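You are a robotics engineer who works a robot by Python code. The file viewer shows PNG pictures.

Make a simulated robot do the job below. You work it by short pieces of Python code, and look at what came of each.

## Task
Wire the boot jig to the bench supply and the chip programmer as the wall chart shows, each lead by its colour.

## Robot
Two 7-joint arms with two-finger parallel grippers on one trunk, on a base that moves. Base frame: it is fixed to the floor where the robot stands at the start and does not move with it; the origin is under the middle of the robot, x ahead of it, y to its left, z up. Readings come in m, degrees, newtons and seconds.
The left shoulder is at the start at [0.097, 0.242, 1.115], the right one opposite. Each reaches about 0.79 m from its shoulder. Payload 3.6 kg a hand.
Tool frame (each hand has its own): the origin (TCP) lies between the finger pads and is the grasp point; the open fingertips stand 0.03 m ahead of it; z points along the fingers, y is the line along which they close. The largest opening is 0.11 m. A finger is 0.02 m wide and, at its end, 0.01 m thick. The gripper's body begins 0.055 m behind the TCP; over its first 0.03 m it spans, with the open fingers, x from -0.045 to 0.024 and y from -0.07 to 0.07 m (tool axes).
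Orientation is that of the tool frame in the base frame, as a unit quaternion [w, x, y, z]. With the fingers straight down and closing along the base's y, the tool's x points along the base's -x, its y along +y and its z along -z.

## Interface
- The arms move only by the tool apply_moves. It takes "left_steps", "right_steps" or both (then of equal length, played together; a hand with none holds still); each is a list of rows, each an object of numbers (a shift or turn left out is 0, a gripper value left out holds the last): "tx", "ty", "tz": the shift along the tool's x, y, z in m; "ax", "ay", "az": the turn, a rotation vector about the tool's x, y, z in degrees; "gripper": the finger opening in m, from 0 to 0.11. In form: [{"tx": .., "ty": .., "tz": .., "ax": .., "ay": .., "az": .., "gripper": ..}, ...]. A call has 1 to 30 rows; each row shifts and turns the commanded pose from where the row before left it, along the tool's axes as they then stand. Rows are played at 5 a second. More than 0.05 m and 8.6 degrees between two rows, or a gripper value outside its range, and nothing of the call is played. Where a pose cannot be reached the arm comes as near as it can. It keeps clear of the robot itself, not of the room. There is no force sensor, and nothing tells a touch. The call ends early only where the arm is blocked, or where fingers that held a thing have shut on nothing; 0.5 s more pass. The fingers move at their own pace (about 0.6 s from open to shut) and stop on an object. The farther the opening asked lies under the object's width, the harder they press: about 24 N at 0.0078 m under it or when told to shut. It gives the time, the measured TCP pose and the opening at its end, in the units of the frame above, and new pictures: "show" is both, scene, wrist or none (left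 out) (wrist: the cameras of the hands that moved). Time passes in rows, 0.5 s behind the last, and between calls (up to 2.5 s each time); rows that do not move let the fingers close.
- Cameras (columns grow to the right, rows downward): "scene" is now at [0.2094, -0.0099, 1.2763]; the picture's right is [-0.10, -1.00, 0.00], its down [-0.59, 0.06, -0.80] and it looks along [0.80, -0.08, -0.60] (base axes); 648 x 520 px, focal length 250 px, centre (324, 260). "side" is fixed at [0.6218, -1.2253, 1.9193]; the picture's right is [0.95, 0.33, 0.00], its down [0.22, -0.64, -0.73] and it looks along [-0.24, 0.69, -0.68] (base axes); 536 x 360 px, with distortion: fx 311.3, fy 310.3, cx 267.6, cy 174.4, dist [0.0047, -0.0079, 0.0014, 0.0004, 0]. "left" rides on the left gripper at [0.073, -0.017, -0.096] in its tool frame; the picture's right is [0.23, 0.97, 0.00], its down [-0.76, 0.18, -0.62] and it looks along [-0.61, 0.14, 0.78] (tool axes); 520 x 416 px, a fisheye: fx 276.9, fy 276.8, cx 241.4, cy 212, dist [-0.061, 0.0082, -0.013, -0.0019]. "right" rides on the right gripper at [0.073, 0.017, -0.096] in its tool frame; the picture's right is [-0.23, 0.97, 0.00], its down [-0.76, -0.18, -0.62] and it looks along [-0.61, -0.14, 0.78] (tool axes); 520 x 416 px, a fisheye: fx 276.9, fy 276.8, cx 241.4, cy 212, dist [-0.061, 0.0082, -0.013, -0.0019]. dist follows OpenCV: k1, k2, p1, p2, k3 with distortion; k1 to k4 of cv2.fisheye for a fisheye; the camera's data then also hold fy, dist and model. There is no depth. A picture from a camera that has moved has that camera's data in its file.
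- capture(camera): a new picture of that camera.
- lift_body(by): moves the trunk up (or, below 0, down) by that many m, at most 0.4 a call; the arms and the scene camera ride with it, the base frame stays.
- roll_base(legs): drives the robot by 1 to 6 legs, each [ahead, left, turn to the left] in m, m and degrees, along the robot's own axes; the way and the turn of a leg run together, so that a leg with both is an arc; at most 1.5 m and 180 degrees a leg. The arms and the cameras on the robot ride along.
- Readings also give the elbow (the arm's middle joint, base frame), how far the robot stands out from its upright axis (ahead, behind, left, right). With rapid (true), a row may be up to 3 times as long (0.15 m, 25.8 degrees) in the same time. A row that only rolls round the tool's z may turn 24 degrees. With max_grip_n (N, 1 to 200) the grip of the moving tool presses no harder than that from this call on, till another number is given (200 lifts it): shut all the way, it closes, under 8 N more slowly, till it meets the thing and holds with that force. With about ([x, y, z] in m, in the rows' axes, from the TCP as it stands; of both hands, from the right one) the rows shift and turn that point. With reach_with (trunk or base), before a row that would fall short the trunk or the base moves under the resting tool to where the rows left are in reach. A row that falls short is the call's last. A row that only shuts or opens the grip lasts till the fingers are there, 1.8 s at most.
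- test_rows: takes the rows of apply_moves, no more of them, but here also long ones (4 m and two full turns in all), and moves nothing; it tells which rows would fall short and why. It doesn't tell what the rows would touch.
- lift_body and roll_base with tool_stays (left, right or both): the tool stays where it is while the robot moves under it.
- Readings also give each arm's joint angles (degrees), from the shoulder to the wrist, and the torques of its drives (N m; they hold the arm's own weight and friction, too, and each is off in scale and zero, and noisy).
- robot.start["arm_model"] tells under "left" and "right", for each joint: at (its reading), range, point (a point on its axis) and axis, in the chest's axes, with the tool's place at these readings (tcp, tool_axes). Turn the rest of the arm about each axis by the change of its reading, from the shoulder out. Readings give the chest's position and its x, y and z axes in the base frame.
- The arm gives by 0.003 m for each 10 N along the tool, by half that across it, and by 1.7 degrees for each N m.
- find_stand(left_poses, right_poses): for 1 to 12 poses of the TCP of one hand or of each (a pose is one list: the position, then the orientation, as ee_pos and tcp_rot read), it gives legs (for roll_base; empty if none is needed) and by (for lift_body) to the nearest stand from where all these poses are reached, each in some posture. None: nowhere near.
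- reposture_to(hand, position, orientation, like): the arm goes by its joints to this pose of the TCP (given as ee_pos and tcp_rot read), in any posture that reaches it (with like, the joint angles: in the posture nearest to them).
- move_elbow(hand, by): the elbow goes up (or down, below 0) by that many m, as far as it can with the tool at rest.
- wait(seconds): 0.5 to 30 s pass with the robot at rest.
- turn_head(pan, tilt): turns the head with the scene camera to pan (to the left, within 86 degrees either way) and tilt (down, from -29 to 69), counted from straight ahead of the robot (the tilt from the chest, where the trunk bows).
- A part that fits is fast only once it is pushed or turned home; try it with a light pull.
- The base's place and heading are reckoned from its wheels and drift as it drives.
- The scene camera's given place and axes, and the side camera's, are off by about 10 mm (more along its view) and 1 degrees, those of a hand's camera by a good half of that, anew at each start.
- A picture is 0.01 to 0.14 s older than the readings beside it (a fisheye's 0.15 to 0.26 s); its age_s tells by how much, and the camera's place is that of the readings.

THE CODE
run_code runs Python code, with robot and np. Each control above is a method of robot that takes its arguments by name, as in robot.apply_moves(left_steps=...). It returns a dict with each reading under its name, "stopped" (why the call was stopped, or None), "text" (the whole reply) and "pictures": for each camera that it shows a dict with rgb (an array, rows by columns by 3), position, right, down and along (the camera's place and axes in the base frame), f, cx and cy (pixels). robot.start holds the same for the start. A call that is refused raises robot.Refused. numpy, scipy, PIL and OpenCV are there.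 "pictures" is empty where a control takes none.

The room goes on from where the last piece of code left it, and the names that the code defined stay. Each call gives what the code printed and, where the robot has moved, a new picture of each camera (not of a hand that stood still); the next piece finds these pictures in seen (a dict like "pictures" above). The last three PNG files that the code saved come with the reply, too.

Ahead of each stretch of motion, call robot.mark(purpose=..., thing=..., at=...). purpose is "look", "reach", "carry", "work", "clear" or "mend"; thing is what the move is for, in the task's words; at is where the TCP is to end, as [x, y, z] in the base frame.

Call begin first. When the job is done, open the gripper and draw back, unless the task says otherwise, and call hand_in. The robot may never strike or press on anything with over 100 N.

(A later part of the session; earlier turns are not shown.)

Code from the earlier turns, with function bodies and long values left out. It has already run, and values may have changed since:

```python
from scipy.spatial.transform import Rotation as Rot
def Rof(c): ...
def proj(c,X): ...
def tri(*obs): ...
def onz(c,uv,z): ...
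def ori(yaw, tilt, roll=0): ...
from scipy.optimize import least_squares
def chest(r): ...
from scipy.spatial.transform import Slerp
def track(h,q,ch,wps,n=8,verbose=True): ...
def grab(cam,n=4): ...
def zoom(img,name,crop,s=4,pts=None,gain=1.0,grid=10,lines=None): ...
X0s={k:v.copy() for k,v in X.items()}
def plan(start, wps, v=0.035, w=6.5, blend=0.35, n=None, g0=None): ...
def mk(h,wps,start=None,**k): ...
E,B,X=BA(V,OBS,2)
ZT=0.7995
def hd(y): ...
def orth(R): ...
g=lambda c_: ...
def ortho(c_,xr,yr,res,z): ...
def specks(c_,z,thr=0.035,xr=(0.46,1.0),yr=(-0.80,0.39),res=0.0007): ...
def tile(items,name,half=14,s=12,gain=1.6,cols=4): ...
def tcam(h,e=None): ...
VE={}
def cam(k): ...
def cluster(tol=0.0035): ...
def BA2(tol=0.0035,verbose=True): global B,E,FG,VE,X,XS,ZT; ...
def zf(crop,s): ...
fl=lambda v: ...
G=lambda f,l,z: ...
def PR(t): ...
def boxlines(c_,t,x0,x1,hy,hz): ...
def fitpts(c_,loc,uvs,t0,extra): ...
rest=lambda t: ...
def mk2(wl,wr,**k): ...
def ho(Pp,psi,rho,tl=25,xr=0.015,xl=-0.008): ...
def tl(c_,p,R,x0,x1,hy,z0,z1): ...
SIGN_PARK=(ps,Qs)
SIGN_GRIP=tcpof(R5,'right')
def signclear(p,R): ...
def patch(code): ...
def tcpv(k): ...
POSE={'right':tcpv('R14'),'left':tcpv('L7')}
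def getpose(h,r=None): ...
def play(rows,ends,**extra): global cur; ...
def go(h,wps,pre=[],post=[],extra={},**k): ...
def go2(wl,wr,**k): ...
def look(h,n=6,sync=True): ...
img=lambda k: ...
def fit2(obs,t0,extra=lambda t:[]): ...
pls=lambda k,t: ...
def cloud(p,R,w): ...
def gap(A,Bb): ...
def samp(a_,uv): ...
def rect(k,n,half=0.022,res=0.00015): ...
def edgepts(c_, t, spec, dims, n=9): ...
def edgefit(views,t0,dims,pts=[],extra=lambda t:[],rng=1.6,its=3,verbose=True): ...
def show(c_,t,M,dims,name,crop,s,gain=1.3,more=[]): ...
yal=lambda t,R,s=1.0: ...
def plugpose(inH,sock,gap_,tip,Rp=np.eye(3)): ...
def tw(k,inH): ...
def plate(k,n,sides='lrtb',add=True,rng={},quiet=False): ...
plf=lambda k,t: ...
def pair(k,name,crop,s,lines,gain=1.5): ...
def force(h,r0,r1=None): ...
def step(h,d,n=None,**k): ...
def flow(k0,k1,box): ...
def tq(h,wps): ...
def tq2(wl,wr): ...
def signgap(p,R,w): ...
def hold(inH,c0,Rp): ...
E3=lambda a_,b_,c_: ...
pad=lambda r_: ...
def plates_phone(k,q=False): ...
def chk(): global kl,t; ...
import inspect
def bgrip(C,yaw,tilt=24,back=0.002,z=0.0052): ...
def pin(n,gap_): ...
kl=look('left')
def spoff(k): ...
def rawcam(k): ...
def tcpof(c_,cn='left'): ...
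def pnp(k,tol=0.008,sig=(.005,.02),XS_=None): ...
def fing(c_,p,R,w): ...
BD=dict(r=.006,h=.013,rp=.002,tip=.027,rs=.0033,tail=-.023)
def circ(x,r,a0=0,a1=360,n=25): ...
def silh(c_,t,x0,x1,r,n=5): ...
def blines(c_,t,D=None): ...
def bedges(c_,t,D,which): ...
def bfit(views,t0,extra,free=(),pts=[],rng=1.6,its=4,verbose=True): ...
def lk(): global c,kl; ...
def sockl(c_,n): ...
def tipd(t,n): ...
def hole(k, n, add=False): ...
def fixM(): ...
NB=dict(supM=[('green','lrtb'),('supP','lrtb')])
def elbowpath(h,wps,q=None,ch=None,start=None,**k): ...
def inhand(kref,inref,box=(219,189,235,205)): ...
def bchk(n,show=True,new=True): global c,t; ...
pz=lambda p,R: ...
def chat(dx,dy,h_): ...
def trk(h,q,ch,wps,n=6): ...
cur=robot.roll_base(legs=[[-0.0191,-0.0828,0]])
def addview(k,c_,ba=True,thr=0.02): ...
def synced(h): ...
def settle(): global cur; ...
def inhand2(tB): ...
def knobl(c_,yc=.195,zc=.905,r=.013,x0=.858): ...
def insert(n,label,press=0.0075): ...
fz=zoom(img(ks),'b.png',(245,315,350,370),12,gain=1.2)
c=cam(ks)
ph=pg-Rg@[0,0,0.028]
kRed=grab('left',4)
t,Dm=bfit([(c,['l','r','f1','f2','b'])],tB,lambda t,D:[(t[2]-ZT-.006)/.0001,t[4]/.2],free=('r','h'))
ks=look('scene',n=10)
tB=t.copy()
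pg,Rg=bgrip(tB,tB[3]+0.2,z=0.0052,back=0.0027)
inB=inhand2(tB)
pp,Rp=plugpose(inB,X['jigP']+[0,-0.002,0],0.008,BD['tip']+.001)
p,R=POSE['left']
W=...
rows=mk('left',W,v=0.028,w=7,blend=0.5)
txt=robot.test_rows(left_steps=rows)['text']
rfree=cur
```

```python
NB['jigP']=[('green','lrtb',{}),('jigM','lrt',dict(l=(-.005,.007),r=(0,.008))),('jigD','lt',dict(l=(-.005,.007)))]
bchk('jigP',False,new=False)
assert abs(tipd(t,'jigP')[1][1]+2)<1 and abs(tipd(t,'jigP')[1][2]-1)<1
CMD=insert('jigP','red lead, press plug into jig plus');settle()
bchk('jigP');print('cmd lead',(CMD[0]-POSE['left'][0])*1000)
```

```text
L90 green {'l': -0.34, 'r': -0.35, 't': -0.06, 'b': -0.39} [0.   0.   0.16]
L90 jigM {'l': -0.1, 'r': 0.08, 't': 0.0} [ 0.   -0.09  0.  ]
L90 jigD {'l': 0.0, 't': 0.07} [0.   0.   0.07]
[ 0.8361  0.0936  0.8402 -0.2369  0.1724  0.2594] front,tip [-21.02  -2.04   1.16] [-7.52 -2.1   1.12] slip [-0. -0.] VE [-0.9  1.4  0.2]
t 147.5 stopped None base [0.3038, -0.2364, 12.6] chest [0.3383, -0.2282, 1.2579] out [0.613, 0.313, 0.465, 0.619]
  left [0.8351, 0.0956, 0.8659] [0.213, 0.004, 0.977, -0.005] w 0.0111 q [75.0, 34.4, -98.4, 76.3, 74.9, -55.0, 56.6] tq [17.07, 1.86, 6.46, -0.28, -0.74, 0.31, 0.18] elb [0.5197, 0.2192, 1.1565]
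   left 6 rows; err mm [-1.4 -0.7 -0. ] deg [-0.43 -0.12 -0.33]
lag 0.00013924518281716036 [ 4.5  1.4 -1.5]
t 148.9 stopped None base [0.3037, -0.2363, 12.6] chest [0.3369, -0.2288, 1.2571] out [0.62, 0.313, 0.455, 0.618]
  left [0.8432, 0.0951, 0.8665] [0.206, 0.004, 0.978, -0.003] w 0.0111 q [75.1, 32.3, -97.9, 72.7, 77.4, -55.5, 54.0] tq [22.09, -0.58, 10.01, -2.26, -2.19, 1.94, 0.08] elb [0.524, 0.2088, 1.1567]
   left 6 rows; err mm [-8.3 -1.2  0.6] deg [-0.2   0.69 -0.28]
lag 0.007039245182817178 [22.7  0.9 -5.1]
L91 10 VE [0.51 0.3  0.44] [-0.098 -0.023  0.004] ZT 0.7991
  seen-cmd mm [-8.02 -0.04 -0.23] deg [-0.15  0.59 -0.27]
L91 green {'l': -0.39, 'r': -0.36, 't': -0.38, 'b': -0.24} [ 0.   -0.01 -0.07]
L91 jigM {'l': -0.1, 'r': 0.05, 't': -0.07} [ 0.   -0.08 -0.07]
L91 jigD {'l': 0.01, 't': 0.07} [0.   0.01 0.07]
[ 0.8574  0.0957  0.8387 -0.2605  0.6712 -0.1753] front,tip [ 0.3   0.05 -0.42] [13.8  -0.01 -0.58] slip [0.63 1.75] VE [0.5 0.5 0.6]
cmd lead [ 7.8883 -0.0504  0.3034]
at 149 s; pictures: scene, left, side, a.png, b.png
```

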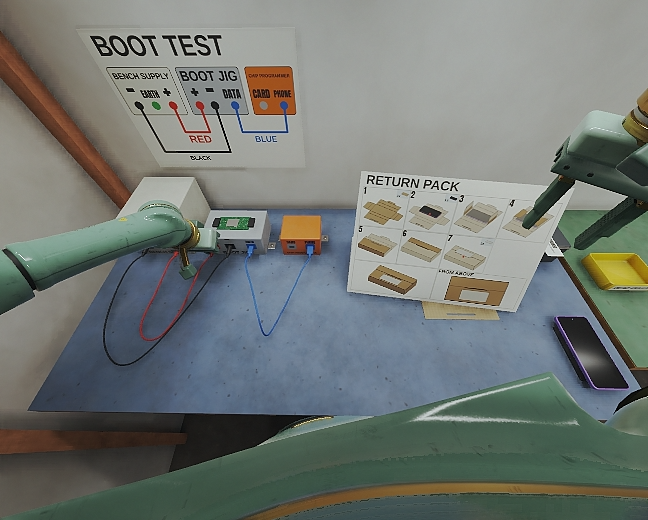

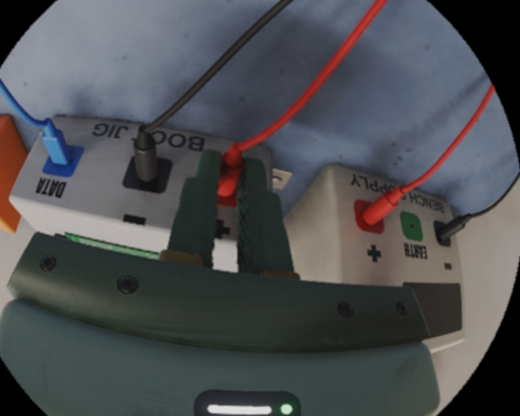

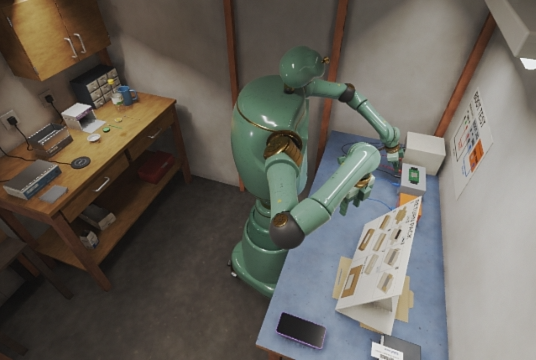

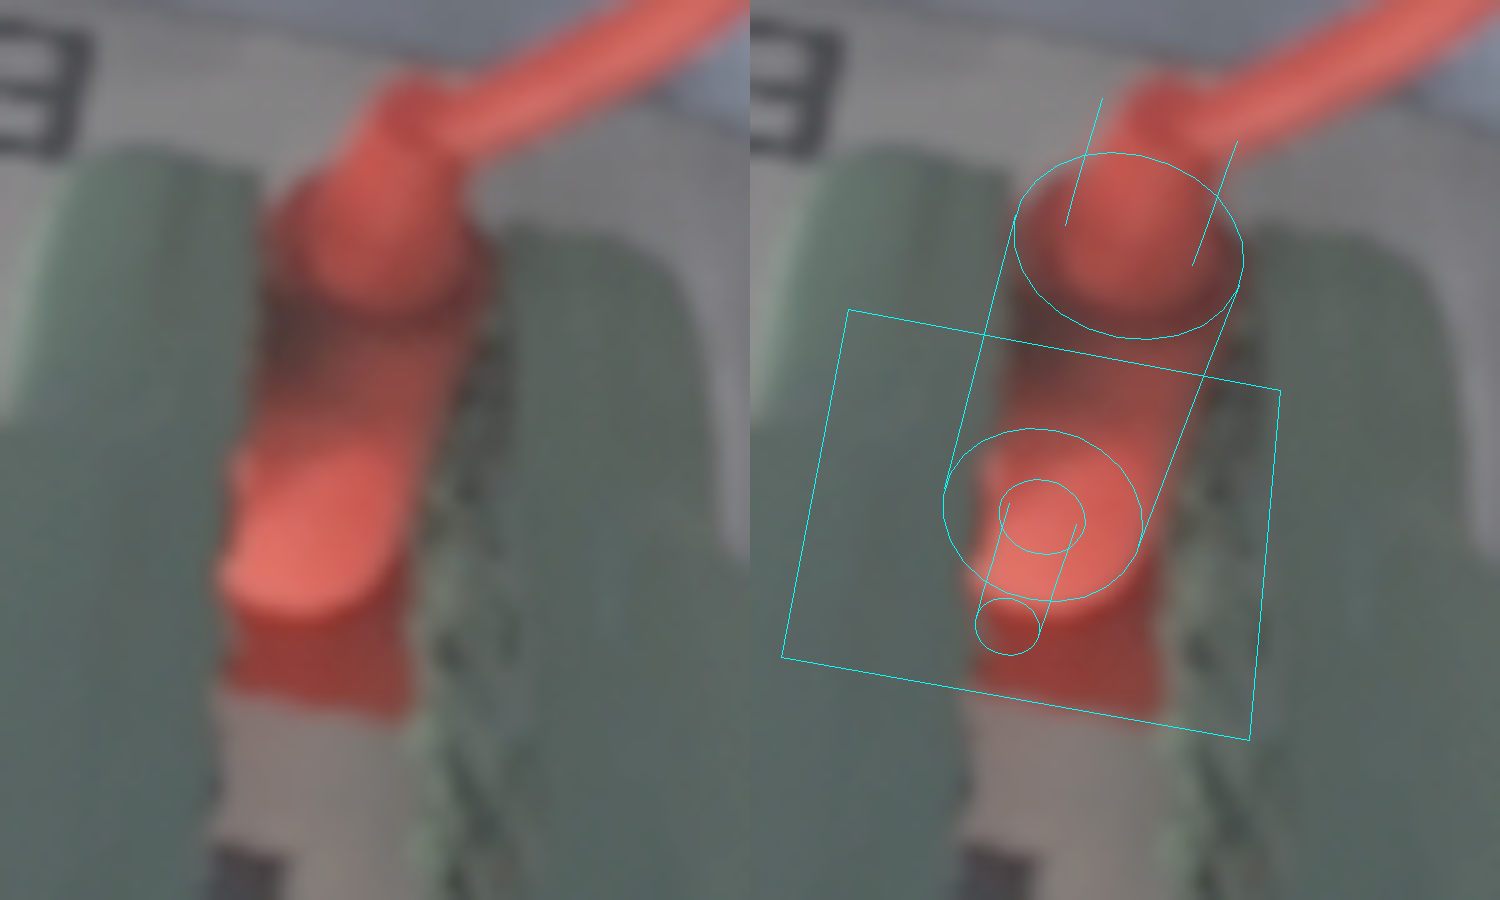

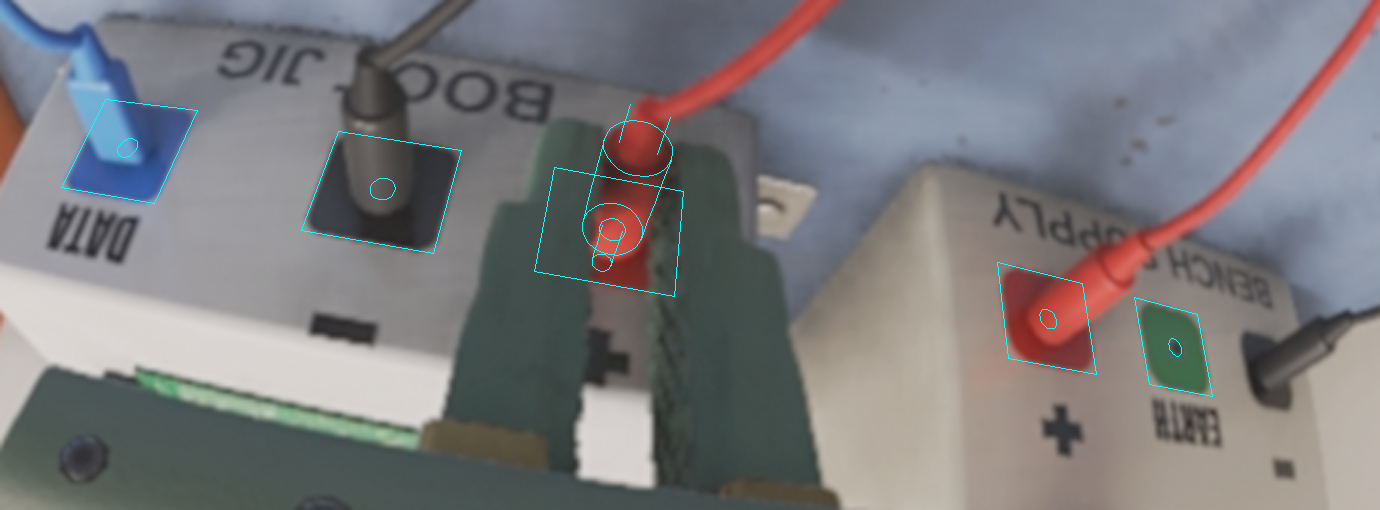

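```python
robot.mark(purpose='work',thing='red lead, light pull at jig plus',at=list(POSE['left'][0]))
step('left',[-0.0105,0,0],n=3);settle();print('pull',cur['left_ee_pos'][0],force('left',rfree))
bchk('jigP',False)
print(X0s)
ks=look('scene',n=10);zoom(img(ks),'a.png',(335,155,580,330),5,gain=1.1)
zoom(img('L87'),'b.png',(300,190,500,360),6,gain=1.2)
zoom(img('S7'),'c.png',(100,100,560,440),3,gain=1.1)
```

```text
t 150.3 stopped None base [0.3042, -0.2363, 12.5] chest [0.3398, -0.227, 1.2567] out [0.619, 0.313, 0.461, 0.619]
  left [0.842, 0.0956, 0.8657] [0.215, 0.003, 0.977, -0.003] w 0.0111 q [74.8, 33.6, -97.9, 74.9, 74.7, -54.8, 56.1] tq [14.13, 1.69, 5.35, 1.54, 0.04, 0.21, 0.13] elb [0.5224, 0.2119, 1.1563]
   left 3 rows; err mm [ 8.9 -0.7  0.1] deg [-0.06 -1.02  0.1 ]
pull 0.8419 [-5.2 -0.6  0.8]
L92 11 VE [0.06 0.19 0.74] [ 0.011  0.027 -0.014] ZT 0.7991
  seen-cmd mm [ 9.79  0.12 -0.66] deg [-0.17 -1.17 -0.01]
L92 green {'l': -0.42, 'r': -0.4, 't': -0.31, 'b': -0.35} [ 0.   -0.01  0.02]
L92 jigM {'l': -0.01, 'r': -0.02, 't': -0.04} [ 0.    0.   -0.04]
L92 jigD {'l': 0.04, 't': 0.11} [0.   0.04 0.11]
[ 0.8572  0.0958  0.8383 -0.2697 -0.5285 -0.3276] front,tip [ 0.13  0.14 -0.56] [13.63  0.07 -0.44] slip [-0.05  0.51] VE [0.1 0.1 0.8]
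{'sTR': array([ 0.8038, -0.3103,  1.0605]), 'sTL': array([0.8216, 0.1118, 1.0597]), 'sBR': array([ 0.6516, -0.3038,  0.8037]), 'sBL': array([0.6687, 0.117 , 0.802 ]), 'sBack': array([ 0.8418, -0.3124,  0.8022]), 'tFL': array([0.4753, 0.3947, 0.7913]), 'tFR': array([ 0.4592, -0.8891,  0.7936]), 'c1': array([ 0.6721, -0.4687,  0.799 ]), 'c5': array([ 0.6691, -0.6505,  0.7989]), 'c3': array([ 0.8577, -0.4032,  0.7993]), 'c4': array([ 0.9352, -0.4729,  0.799 ]), 'c6': array([ 0.932 , -0.6555,  0.7992]), 'red1': array([ 0.5392, -0.4145,  0.8046]), 'red2': array([ 0.5779, -0.4233,  0.8043]), 'blk1': array([0.5154, 0.0132, 0.803 ]), 'blk2': array([ 0.5524, -0.0014,  0.8039]), 'supTLF': array([0.8757, 0.3115, 0.9351]), 'supTLB': array([1.054 , 0.3103, 0.9365]), 'green': array([0.8727, 0.2379, 0.838 ]), 'arrow2': array([ 0.7742, -0.0476,  0.9949]), 'arrow7': array([ 0.7238, -0.1429,  0.9155]), 'supTRB': array([1.0519, 0.1618, 0.9357]), 'supTRF': array([0.8759, 0.1673, 0.9275])}
S93 152 VE [-0.07 -0.03  0.  ] [ 0.009 -0.013  0.006] ZT 0.7991
at 151 s; pictures: scene, right, side, a.png, b.png, c.png
```

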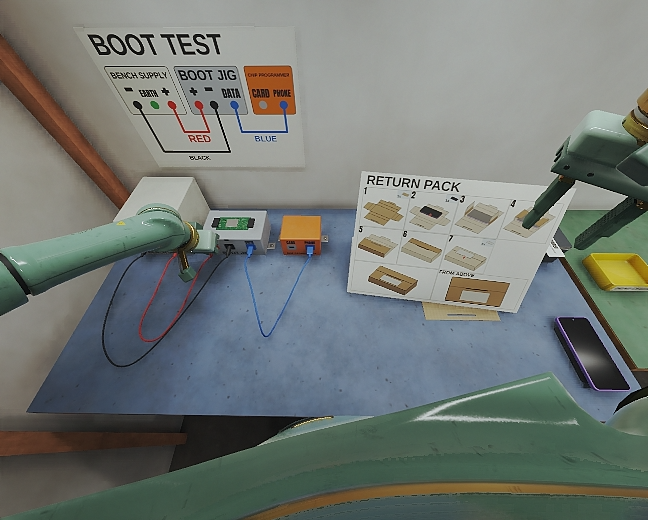

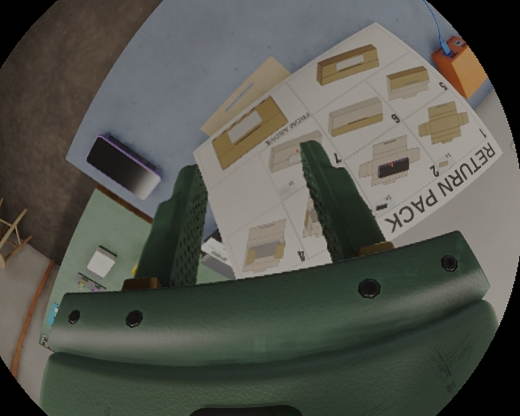

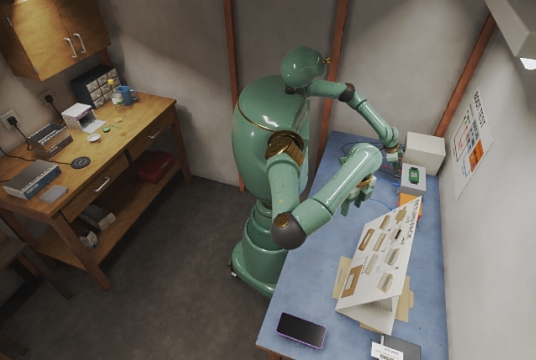

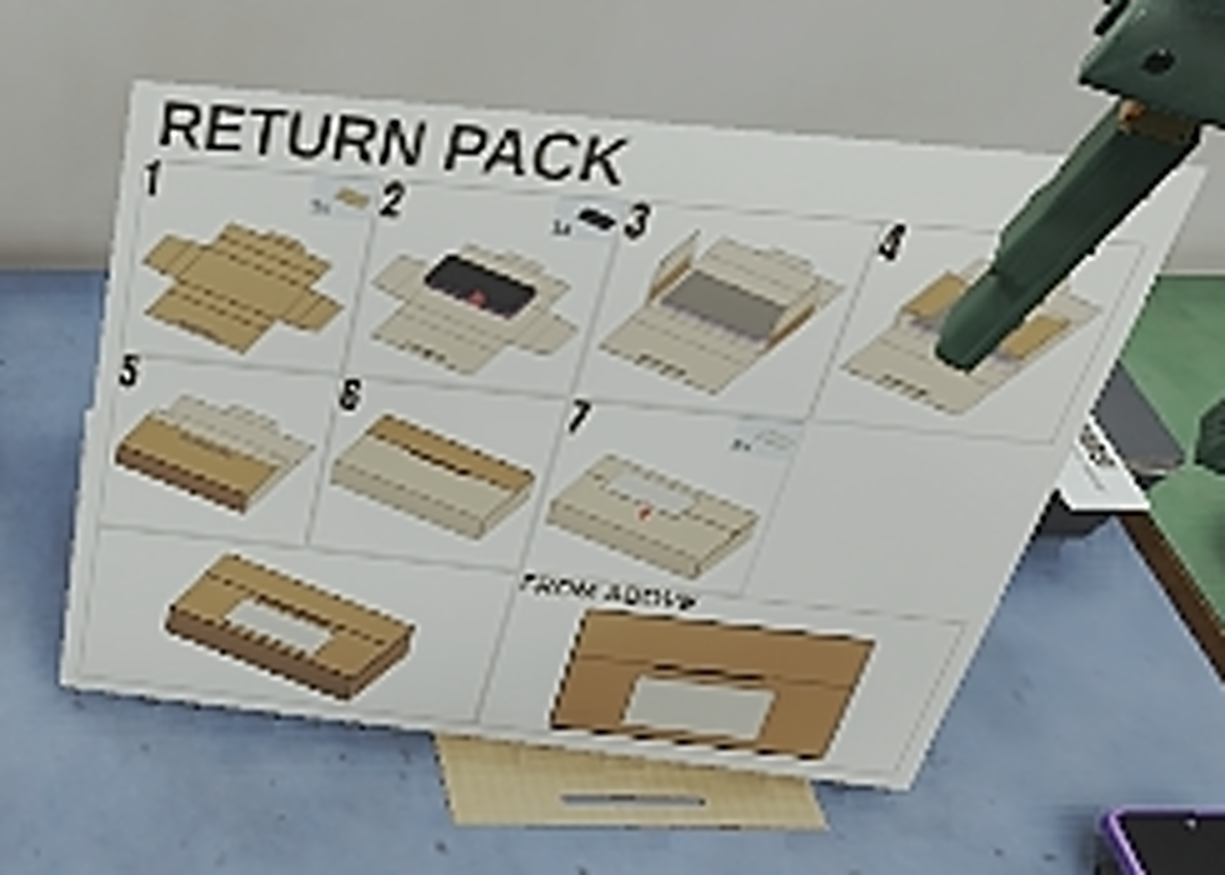

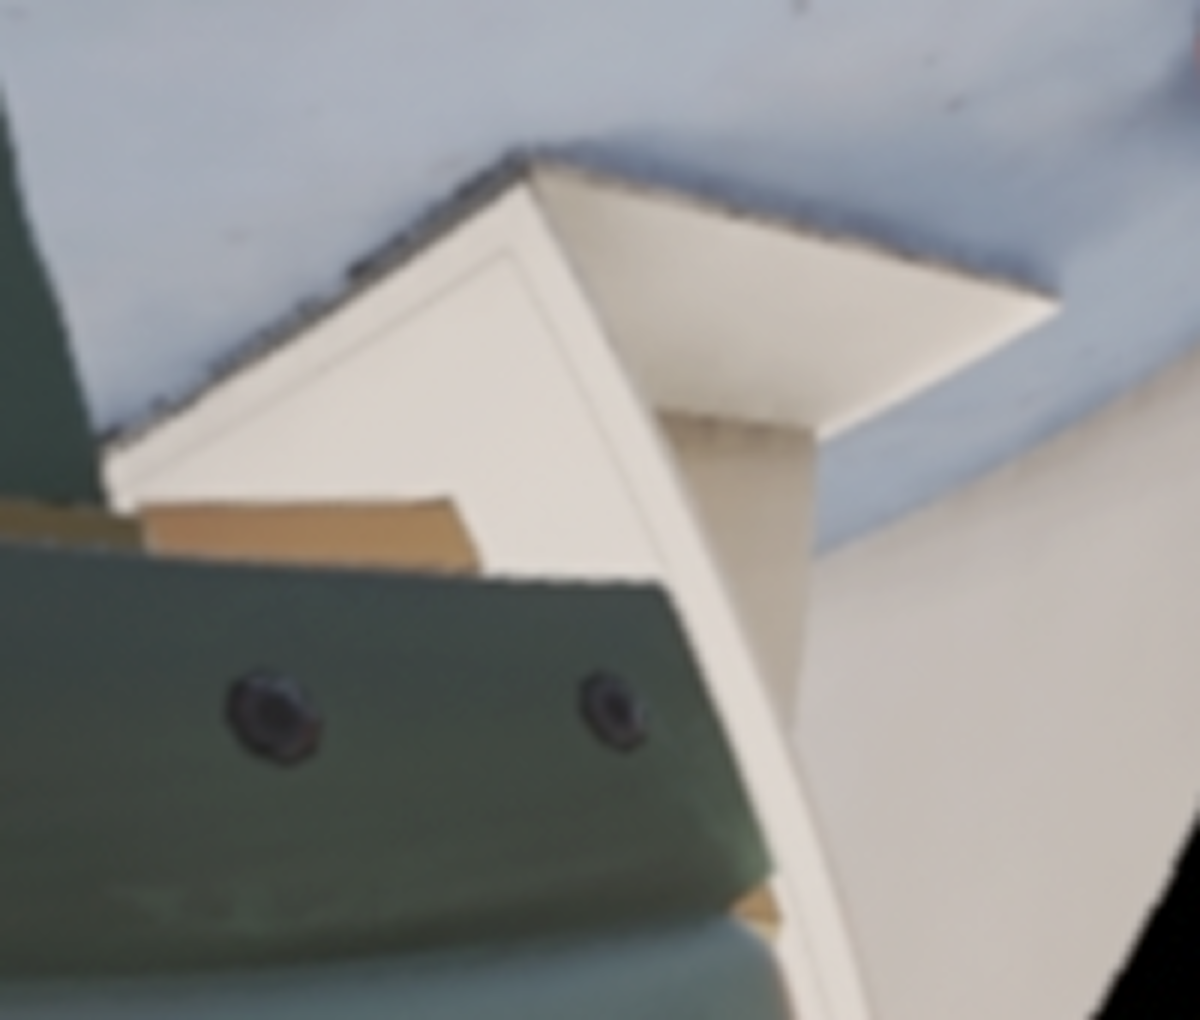

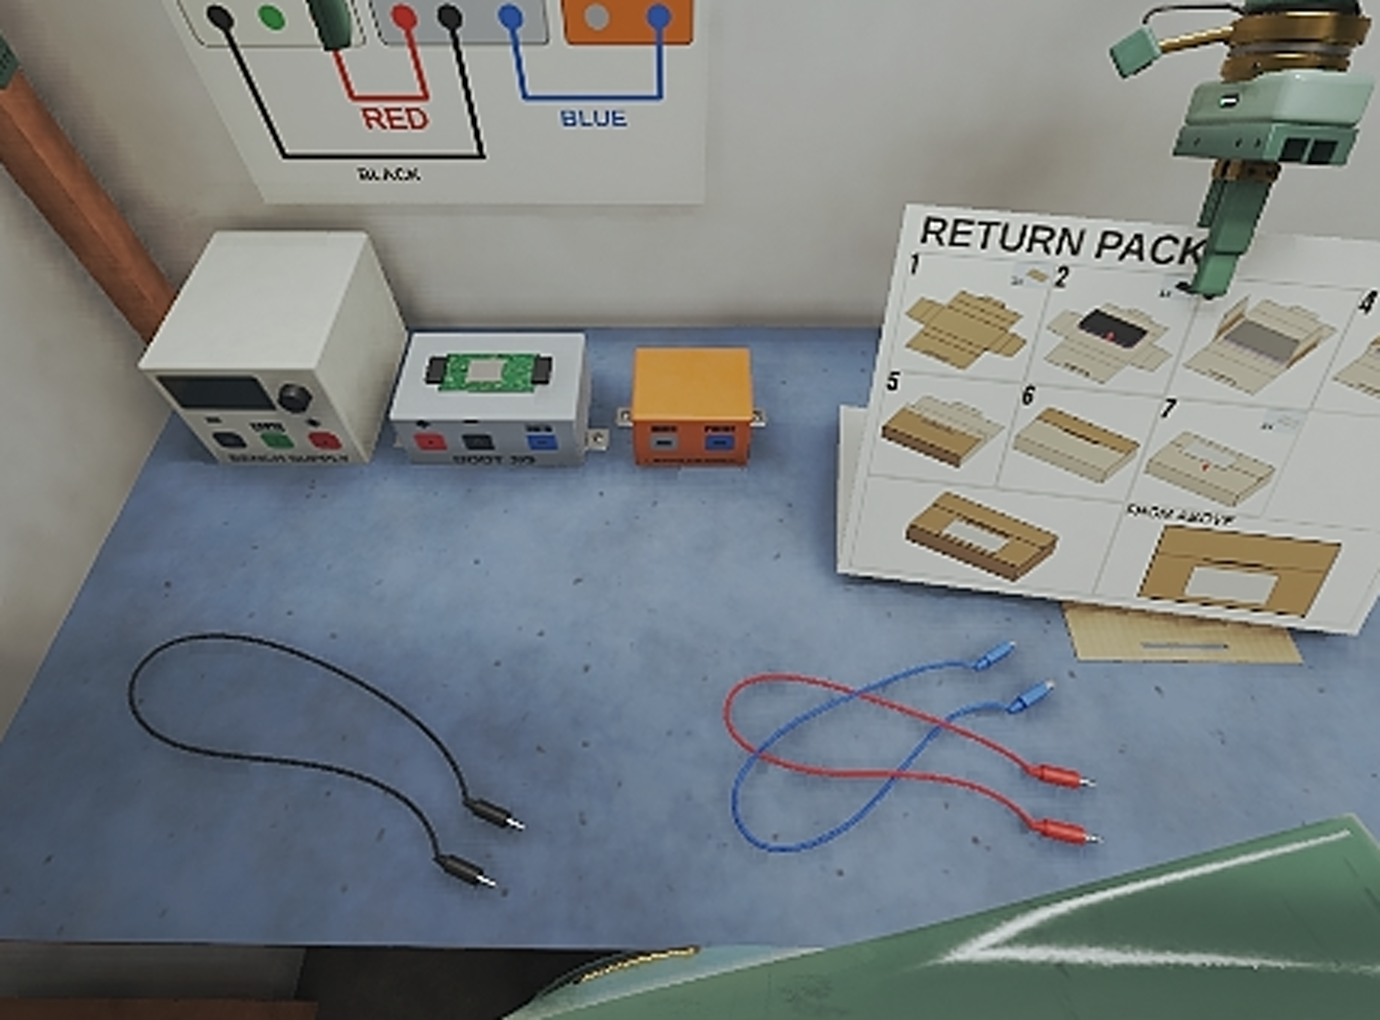

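```python
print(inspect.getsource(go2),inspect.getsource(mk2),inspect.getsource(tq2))
SC={n:X[n].copy() for n in('sTL','sTR','sBL','sBR','sBack')}
SC['sBackL']=SC['sBack']+SC['sBL']-SC['sBR']
SC['front']=(SC['sBL']+SC['sBR'])/2;SC['top']=(SC['sTL']+SC['sTR'])/2;SC['card']=(SC['front']+SC['top'])/2;SC['base']=(SC['sBL']+SC['sBack'])/2;SC['back']=(SC['sBack']+SC['sBackL'])/2
def smove(s,P_): return (np.atleast_2d(P_)-SC['base'])@PR(s).T+SC['base']+s[:3]
def slines(c_,s):
    return [proj(c_,smove(s,np.linspace(SC[a_],SC[b_],20))) for a_,b_ in[('sTL','sTR'),('sTL','sBL'),('sBL','sBR'),('sBR','sTR'),('sBL','sBackL'),('sBackL','sBack'),('sBack','sBR')]]
def sfit(obs,s0,sig=(.002,.3,.3)):
    so=least_squares(lambda s:np.concatenate([(proj(c_,smove(s,SC[n]))-uv)/.5 for c_,n,uv in obs]+[[s[2]/sig[0],s[4]/sig[1],s[5]/sig[2]]]),s0,x_scale=[.001]*3+[1]*3);print(np.round(so.x,4),np.round(so.fun,1));return so.x
c=cam(ks);f5=lambda u,v:(335+(u+.5)/5-.5,155+(v+.5)/5-.5);f6=lambda u,v:(300+(u+.5)/6-.5,190+(v+.5)/6-.5)
sP=sfit([(c,'sTL',f5(133,81)),(c,'sTR',f5(1207,167)),(c,'sBL',f5(60,685)),(c,'sBR',f5(911,789)),(cam('L87'),'sBL',f6(526,180)),(cam('L87'),'sBackL',f6(1062,305))],[0.05,-0.4,0,-5,0,0])
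print('grip point now',smove(sP,SIGN_GRIP[0]),'vs',SIGN_PARK[0],'top centre',smove(sP,SC['top']),SC['top'])
print(Rot.from_matrix(PR(sP)@SIGN_GRIP[1]@SIGN_PARK[1].T).as_rotvec(degrees=True))
zoom(img(ks),'a.png',(335,155,590,330),4,lines=slines(c,sP))
# blue plug tails
print('usbA tail',tri((cam('L53'),(230,126)),(cam('L78'),(62,90))),'usbC tail',tri((cam('L74'),(116,126)),(cam('L78'),(271,120)),(cam('L91'),(48,121))))
```

```text
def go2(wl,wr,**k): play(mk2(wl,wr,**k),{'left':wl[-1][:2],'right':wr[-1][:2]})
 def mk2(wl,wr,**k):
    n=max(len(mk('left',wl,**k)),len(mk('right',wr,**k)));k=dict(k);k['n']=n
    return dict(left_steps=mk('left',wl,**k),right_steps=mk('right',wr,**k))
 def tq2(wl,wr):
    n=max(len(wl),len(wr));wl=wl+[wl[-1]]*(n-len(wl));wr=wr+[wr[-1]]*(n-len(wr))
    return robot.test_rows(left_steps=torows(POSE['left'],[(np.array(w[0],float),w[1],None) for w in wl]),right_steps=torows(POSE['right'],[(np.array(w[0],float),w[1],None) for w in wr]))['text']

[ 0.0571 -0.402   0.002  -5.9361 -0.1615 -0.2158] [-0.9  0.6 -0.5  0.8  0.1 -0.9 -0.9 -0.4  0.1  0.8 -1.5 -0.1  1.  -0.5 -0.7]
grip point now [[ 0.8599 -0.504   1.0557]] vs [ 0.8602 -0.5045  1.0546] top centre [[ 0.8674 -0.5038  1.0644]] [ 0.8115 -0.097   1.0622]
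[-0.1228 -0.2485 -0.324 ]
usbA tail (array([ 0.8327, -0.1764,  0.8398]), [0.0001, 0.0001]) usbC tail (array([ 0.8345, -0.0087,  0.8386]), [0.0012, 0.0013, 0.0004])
at 151 s; pictures: a.png
```

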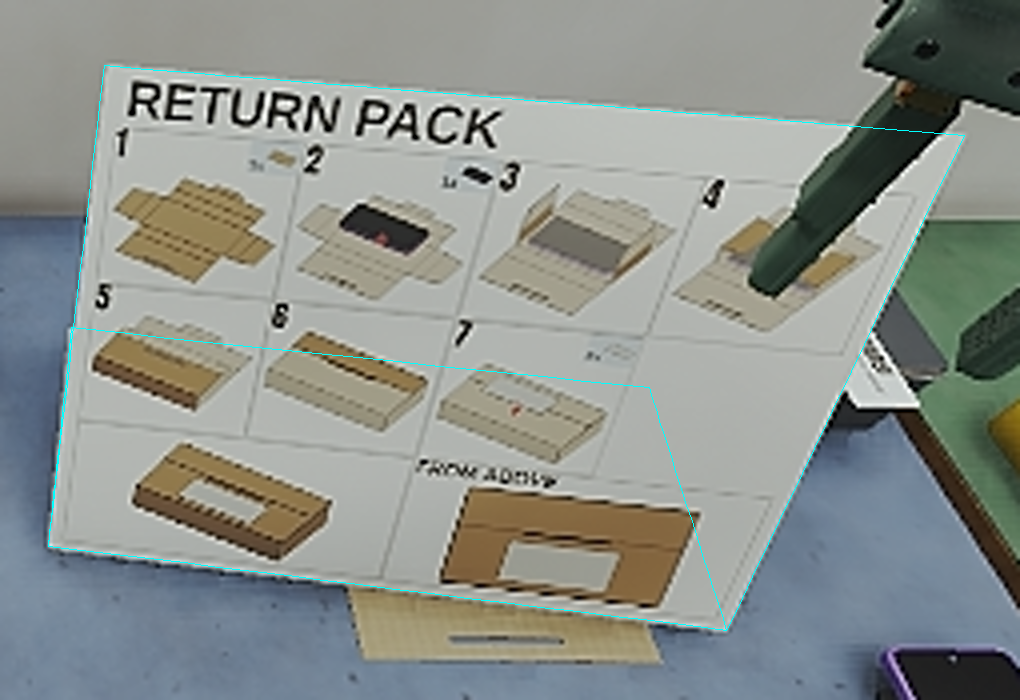

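```python
def shand(s,back=0):
    s=np.array(s,float);R=PR(s)@SIGN_GRIP[1];return smove(s,SIGN_GRIP[0])[0]-R@[0,0,back],R
POSE['right']=synced('right')
sT=np.array([-0.037,-0.008,0.004,2.5,0,0])
SW=[sP+[0,0,0.03,0,0,0],[-0.03,-0.37,0.088,-3,0,0],[-0.065,-0.25,0.098,0,0,0],[-0.065,-0.008,0.09,2.5,0,0],[-0.05,-0.008,0.015,2.5,0,0],sT]
WR=[((0.80,-0.515,1.19),Slerp([0,1],Rot.from_matrix([POSE['right'][1],shand(sP)[1]]))(0.65).as_matrix()),shand(sP,0.06),shand(sP)]+[shand(s) for s in SW]+[shand(sT,0.055)]
track('right',np.array(cur['right_joint angles']),chest(cur),[(str(i),*w) for i,w in enumerate(WR)])
print(tq('right',WR))
print([signgap(a,b,0.04) for a,b,_ in plan(POSE['right'],WR[:2],blend=.5,w=7.5)])
p,R=POSE['left'];LP=(np.array([0.85,0.215,1.025]),ori(-78,26))
WL=[(p-R@[0,0,.06],R),((0.80,0.15,1.02),ori(-30,25)),LP]
track('left',np.array(cur['left_joint angles']),chest(cur),[(str(i),*w) for i,w in enumerate(WL)]);print(tq('left',WL))
def camat(h,p,R):
    ct=tcam(h);Rw=R@Rof(ct);return dict(ct,position=p+R@ct['position'],right=Rw[:,0],down=Rw[:,1],along=Rw[:,2])
cl=camat('left',*LP);print(cl['position'],{n:np.round(proj(cl,X[n]-[.02,0,0])) for n in('phone','jigD','jigM','jigP','supP','supM')})
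cr=camat('right',*shand(sT));print(cr['position'],{n:np.round(proj(cr,X[n]-[.02,0,0])) for n in('phone','jigD','jigM','jigP','supP','supM')})
def boxgap(Cq,lo,hi): return round(float(np.linalg.norm(np.maximum(np.maximum(np.array(lo)-Cq,Cq-np.array(hi)),0),axis=1).min()),3)
print([boxgap(np.vstack(cloud(a,b,.06)),(.858,.165,.88),(1.05,.313,.938)) for a,b,_ in plan(WL[0],WL[1:],blend=.5)])
print('left hand y min',np.vstack(cloud(*LP,.06))[:,1].min())
```

```text
0 [ 124.   60. -109.   89. -122.  146. -120.] err 0.0000 elbow [ 0.63 -0.67  1.33] reach 0.469
1 [ 106.   40. -113.   46. -118.  145. -121.] err 0.0000 elbow [ 0.7  -0.58  1.29] reach 0.575
2 [  98.   48. -103.   62. -116.  135. -105.] err 0.0000 elbow [ 0.68 -0.61  1.26] reach 0.546
3 [ 103.   48. -106.   62. -117.  139. -108.] err 0.0000 elbow [ 0.68 -0.62  1.28] reach 0.544
4 [ 108.   59.  -99.   92. -115.  143.  -91.] err 0.0000 elbow [ 0.65 -0.66  1.29] reach 0.459
5 [ 100.   45.  -86.   98. -108.  137.  -67.] err 0.0000 elbow [ 0.69 -0.6   1.28] reach 0.439
6 [  99.    0.  -86.   58. -109.  133.  -64.] err 0.0000 elbow [ 0.71 -0.36  1.28] reach 0.554
7 [  92.   -1.  -88.   53. -111.  126.  -66.] err 0.0000 elbow [ 0.71 -0.36  1.24] reach 0.564
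8 [  92.   -3.  -90.   47. -111.  127.  -71.] err 0.0000 elbow [ 0.7  -0.35  1.24] reach 0.574
9 [  98.  -10.  -96.   29. -111.  138.  -87.] err 0.0000 elbow [ 0.69 -0.31  1.27] reach 0.595
every row is in reach
[0.192, 0.179, 0.159, 0.141, 0.124, 0.109, 0.091, 0.07, 0.046, 0.025, 0.021, 0.025]
0 [ 80.  41. -98.  89.  77. -62.  63.] err 0.0000 elbow [0.5  0.24 1.18] reach 0.470
1 [ 88.  53. -90.  90. 107. -69.  13.] err 0.0000 elbow [0.46 0.28 1.23] reach 0.465
2 [  87.   25.  -77.   20.  139. -109.  -62.] err 0.0001 elbow [0.57 0.18 1.22] reach 0.601
every row is in reach
[0.8148 0.3176 1.0798] {'phone': array([164., 198.]), 'jigD': array([184., 152.]), 'jigM': array([196., 127.]), 'jigP': array([208., 104.]), 'supP': array([244.,  40.]), 'supM': array([291., -29.])}
[ 0.8221 -0.0337  1.1323] {'phone': array([417., 147.]), 'jigD': array([408.,   4.]), 'jigM': array([392., -39.]), 'jigP': array([375., -60.]), 'supP': array([332., -65.]), 'supM': array([295., -25.])}
[0.03, 0.026, 0.02, 0.029, 0.042, 0.05, 0.053, 0.053, 0.053, 0.054, 0.054, 0.055, 0.055, 0.056]
left hand y min 0.18482033771317838
at 151 s; pictures: scene, side
```

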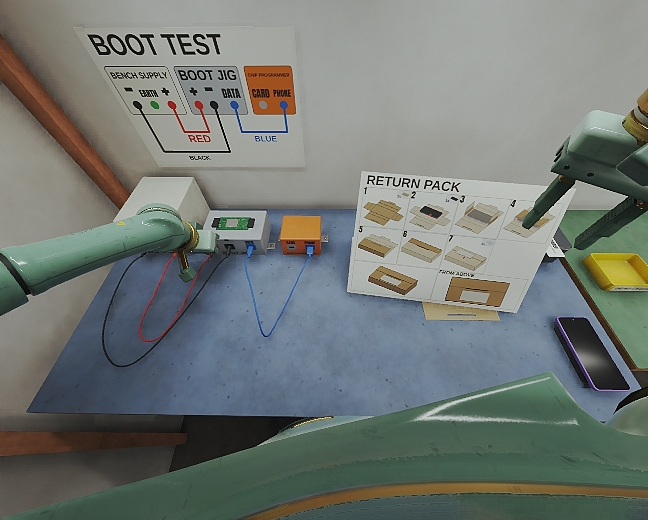

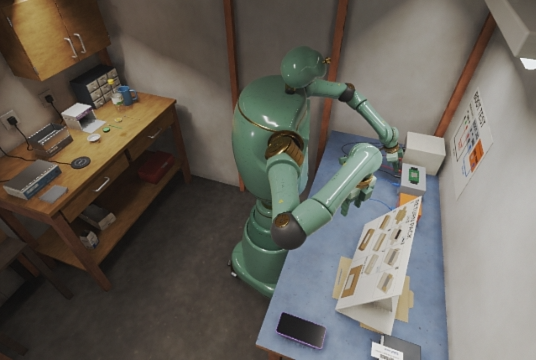

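```python
p,R=POSE['left']
for LP in [(np.array([0.80,0.21,0.965]),ori(-70,24)),(np.array([0.795,0.21,0.965]),ori(-60,24))]:
    WL=[(p-R@[0,0,.06],R),((0.79,0.14,0.96),ori(-22,24)),LP]
    track('left',np.array(cur['left_joint angles']),chest(cur),[(str(i),*w) for i,w in enumerate(WL)])
    cl=camat('left',*LP);print(cl['position'],{n:np.round(proj(cl,X[n]-[.02,0,0])) for n in('phone','jigD','jigM','jigP','supP','supM')})
    print([boxgap(np.vstack(cloud(a,b,.06)),(.858,.165,.88),(1.05,.313,.938)) for a,b,_ in plan(WL[0],WL[1:],blend=.5)])
    print('left hand y min',np.vstack(cloud(*LP,.06))[:,1].min())
    gus=proj(cl,smove(sT,np.linspace([.855,.028,.803],[.79,.03,1.02],10)))
    zoom(img('L87'),'a.png' if LP[0][0]==.8 else 'b.png',(0,0,520,300),2,lines=slines(cl,sT)+[gus]+[proj(cl,np.linspace(X[n],X[n]-[.036,0,0],3)) for n in('phone','jigD','jigM','jigP','supP')])
```

```text
0 [ 80.  41. -98.  89.  77. -62.  63.] err 0.0000 elbow [0.5  0.24 1.18] reach 0.470
1 [ 83.  52. -95.  92.  94. -61.  26.] err 0.0000 elbow [0.46 0.28 1.21] reach 0.458
2 [ 79.  45. -82.  58. 131. -87. -49.] err 0.0000 elbow [0.49 0.26 1.19] reach 0.553
[0.7515 0.3048 1.0235] {'phone': array([155., 232.]), 'jigD': array([188., 197.]), 'jigM': array([207., 177.]), 'jigP': array([227., 158.]), 'supP': array([288., 101.]), 'supM': array([365.,  37.])}
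[0.031, 0.028, 0.027, 0.029, 0.028, 0.026, 0.022, 0.019, 0.017, 0.015, 0.013, 0.013, 0.013]
left hand y min 0.17592643220760834
0 [ 80.  41. -98.  89.  77. -62.  63.] err 0.0000 elbow [0.5  0.24 1.18] reach 0.470
1 [ 83.  52. -95.  92.  94. -61.  26.] err 0.0000 elbow [0.46 0.28 1.21] reach 0.458
2 [ 79.  49. -84.  66. 126. -79. -39.] err 0.0000 elbow [0.47 0.27 1.19] reach 0.535
[0.7308 0.295  1.0235] {'phone': array([123., 223.]), 'jigD': array([163., 190.]), 'jigM': array([187., 172.]), 'jigP': array([210., 156.]), 'supP': array([282., 108.]), 'supM': array([369.,  58.])}
[0.031, 0.028, 0.027, 0.028, 0.029, 0.028, 0.025, 0.022, 0.02, 0.018, 0.018, 0.017]
left hand y min 0.17102113629508683
at 151 s; pictures: a.png, b.png
```

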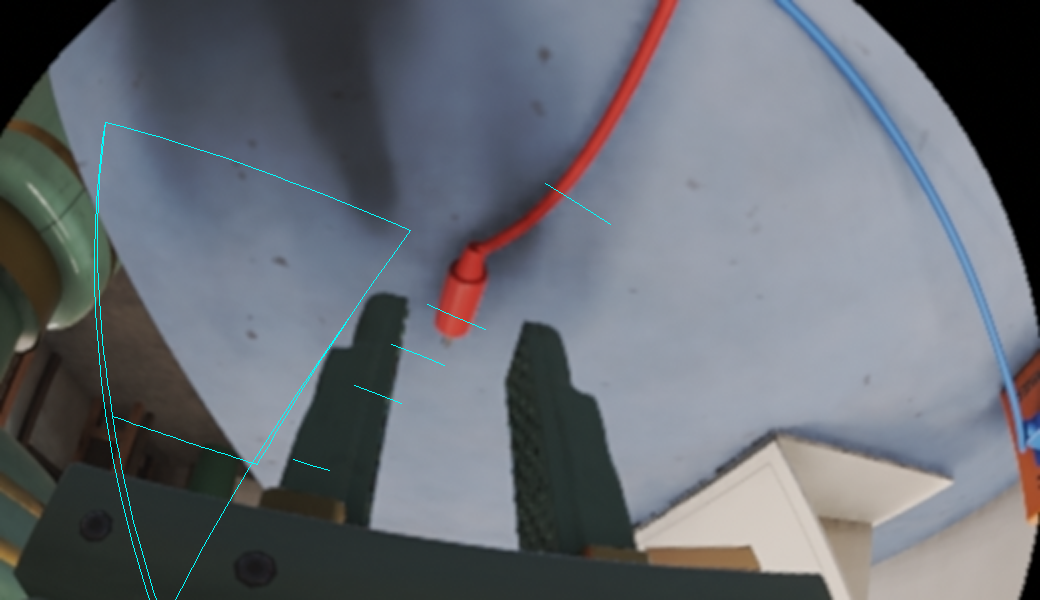

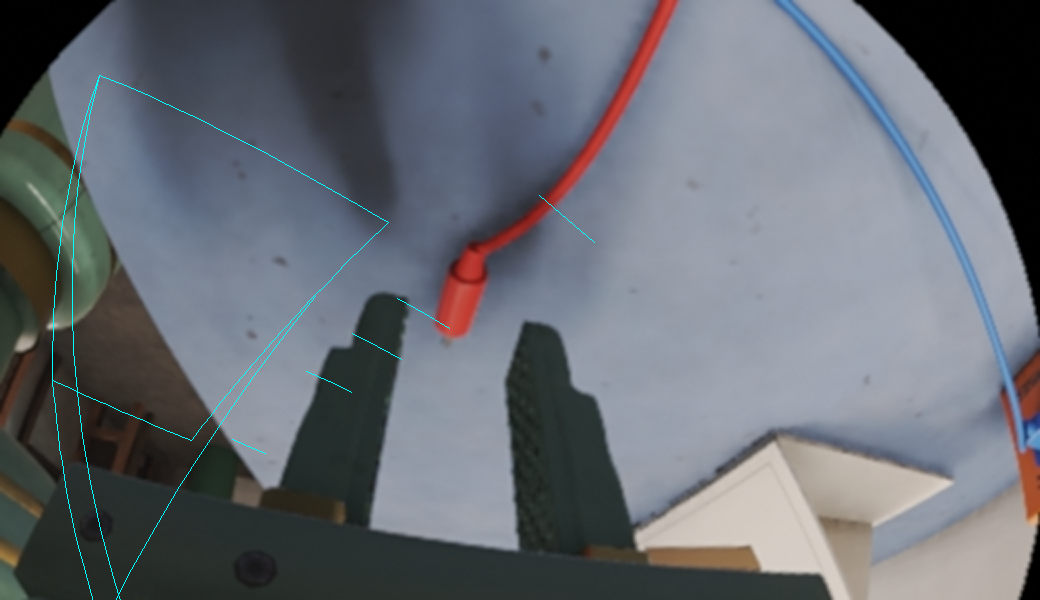

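```python
p,R=POSE['left'];POSE['left']=(p+[-0.0035,-0.001,0.001],R);p,R=POSE['left']
LP=(np.array([0.785,0.215,0.99]),ori(-80,26))
WL=[((0.785,0.14,0.97),ori(-25,25)),(*LP,0.06)]
WR1=[WR[0],(*shand(sP,0.062),0.036)]
txt=tq2([(p-R@[0,0,.055],R)]+WL,[POSE['right']]+WR1);print(txt);assert 'short' not in txt
robot.mark(purpose='clear',thing='red lead at jig plus',at=list(p-R@[0,0,.055]))
go('left',[(p-R@[0,0,.055],R)],pre=[{'gripper':0.028}],n=3)
robot.mark(purpose='reach',thing='sign that was set aside',at=list(shand(sP)[0]))
go2(WL,WR1,blend=0.5,w=7);settle()
kr=look('right');POSE['right']=synced('right');lk();kLref=kl;ks=look('scene',n=10)
zoom(img(kl),'a.png',(130,0,400,260),4,gain=1.3)
zoom(img(kr),'b.png',(0,0,520,416),2,lines=slines(cam(kr),sP))
zoom(img(ks),'c.png',(90,200,340,380),5,gain=1.2)
```

```text
every row is in reach
t 152.3 stopped None base [0.3039, -0.2363, 12.6] chest [0.3389, -0.2279, 1.2591] out [0.597, 0.313, 0.491, 0.619]
  left [0.8166, 0.0965, 0.9153] [0.215, 0.004, 0.977, -0.002] w 0.0278 q [80.2, 40.2, -98.8, 88.2, 76.5, -61.7, 63.2] tq [15.07, 1.55, 6.46, 0.99, -0.17, 0.2, 0.06] elb [0.505, 0.2435, 1.1836]
   left 4 rows; err mm [ 0.5  0.5 -0.5] deg [0.24 0.18 0.02]
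t 155.5 stopped None base [0.3039, -0.2363, 12.6] chest [0.3388, -0.2279, 1.2591] out [0.659, 0.313, 0.51, 0.496]
  left [0.7857, 0.2146, 0.9912] [0.169, 0.624, 0.749, -0.145] w 0.0597 q [81.0, 45.6, -81.7, 57.4, 137.5, -96.1, -55.6] tq [15.21, 2.79, 5.16, 0.97, 0.31, 0.37, 0.14] elb [0.486, 0.2606, 1.2007]
  right [0.8894, -0.506, 1.1083] [-0.195, 0.731, 0.632, -0.169] w 0.0361 q [105.8, 39.2, -113.1, 45.7, -117.5, 145.0, -121.0] tq [20.44, -1.12, 3.24, -2.44, 0.44, 0.2, -0.06] elb [0.7001, -0.5755, 1.2928]
   left 14 rows; err mm [ 0.7 -0.4  1.2] deg [0.2  0.4  0.32]
   right 14 rows; err mm [-1.1  2.1 -1.2] deg [ 0.13  0.04 -0.32]
R94 20 VE [-0.16  0.15 -1.13] [0.077 0.078 0.027] ZT 0.7991
  seen-cmd mm [ 0.48  1.56 -0.86] deg [ 0.18 -0.08 -0.21]
L95 22 VE [ 0.82 -0.01 -0.53] [-0.119  0.133 -0.022] ZT 0.7991
  seen-cmd mm [0.32 0.07 0.83] deg [0.22 0.51 0.38]
S96 150 VE [-0.03  0.01  0.04] [ 0.001 -0.004  0.006] ZT 0.7991
at 156 s; pictures: scene, right, left, side, a.png, b.png, c.png
```

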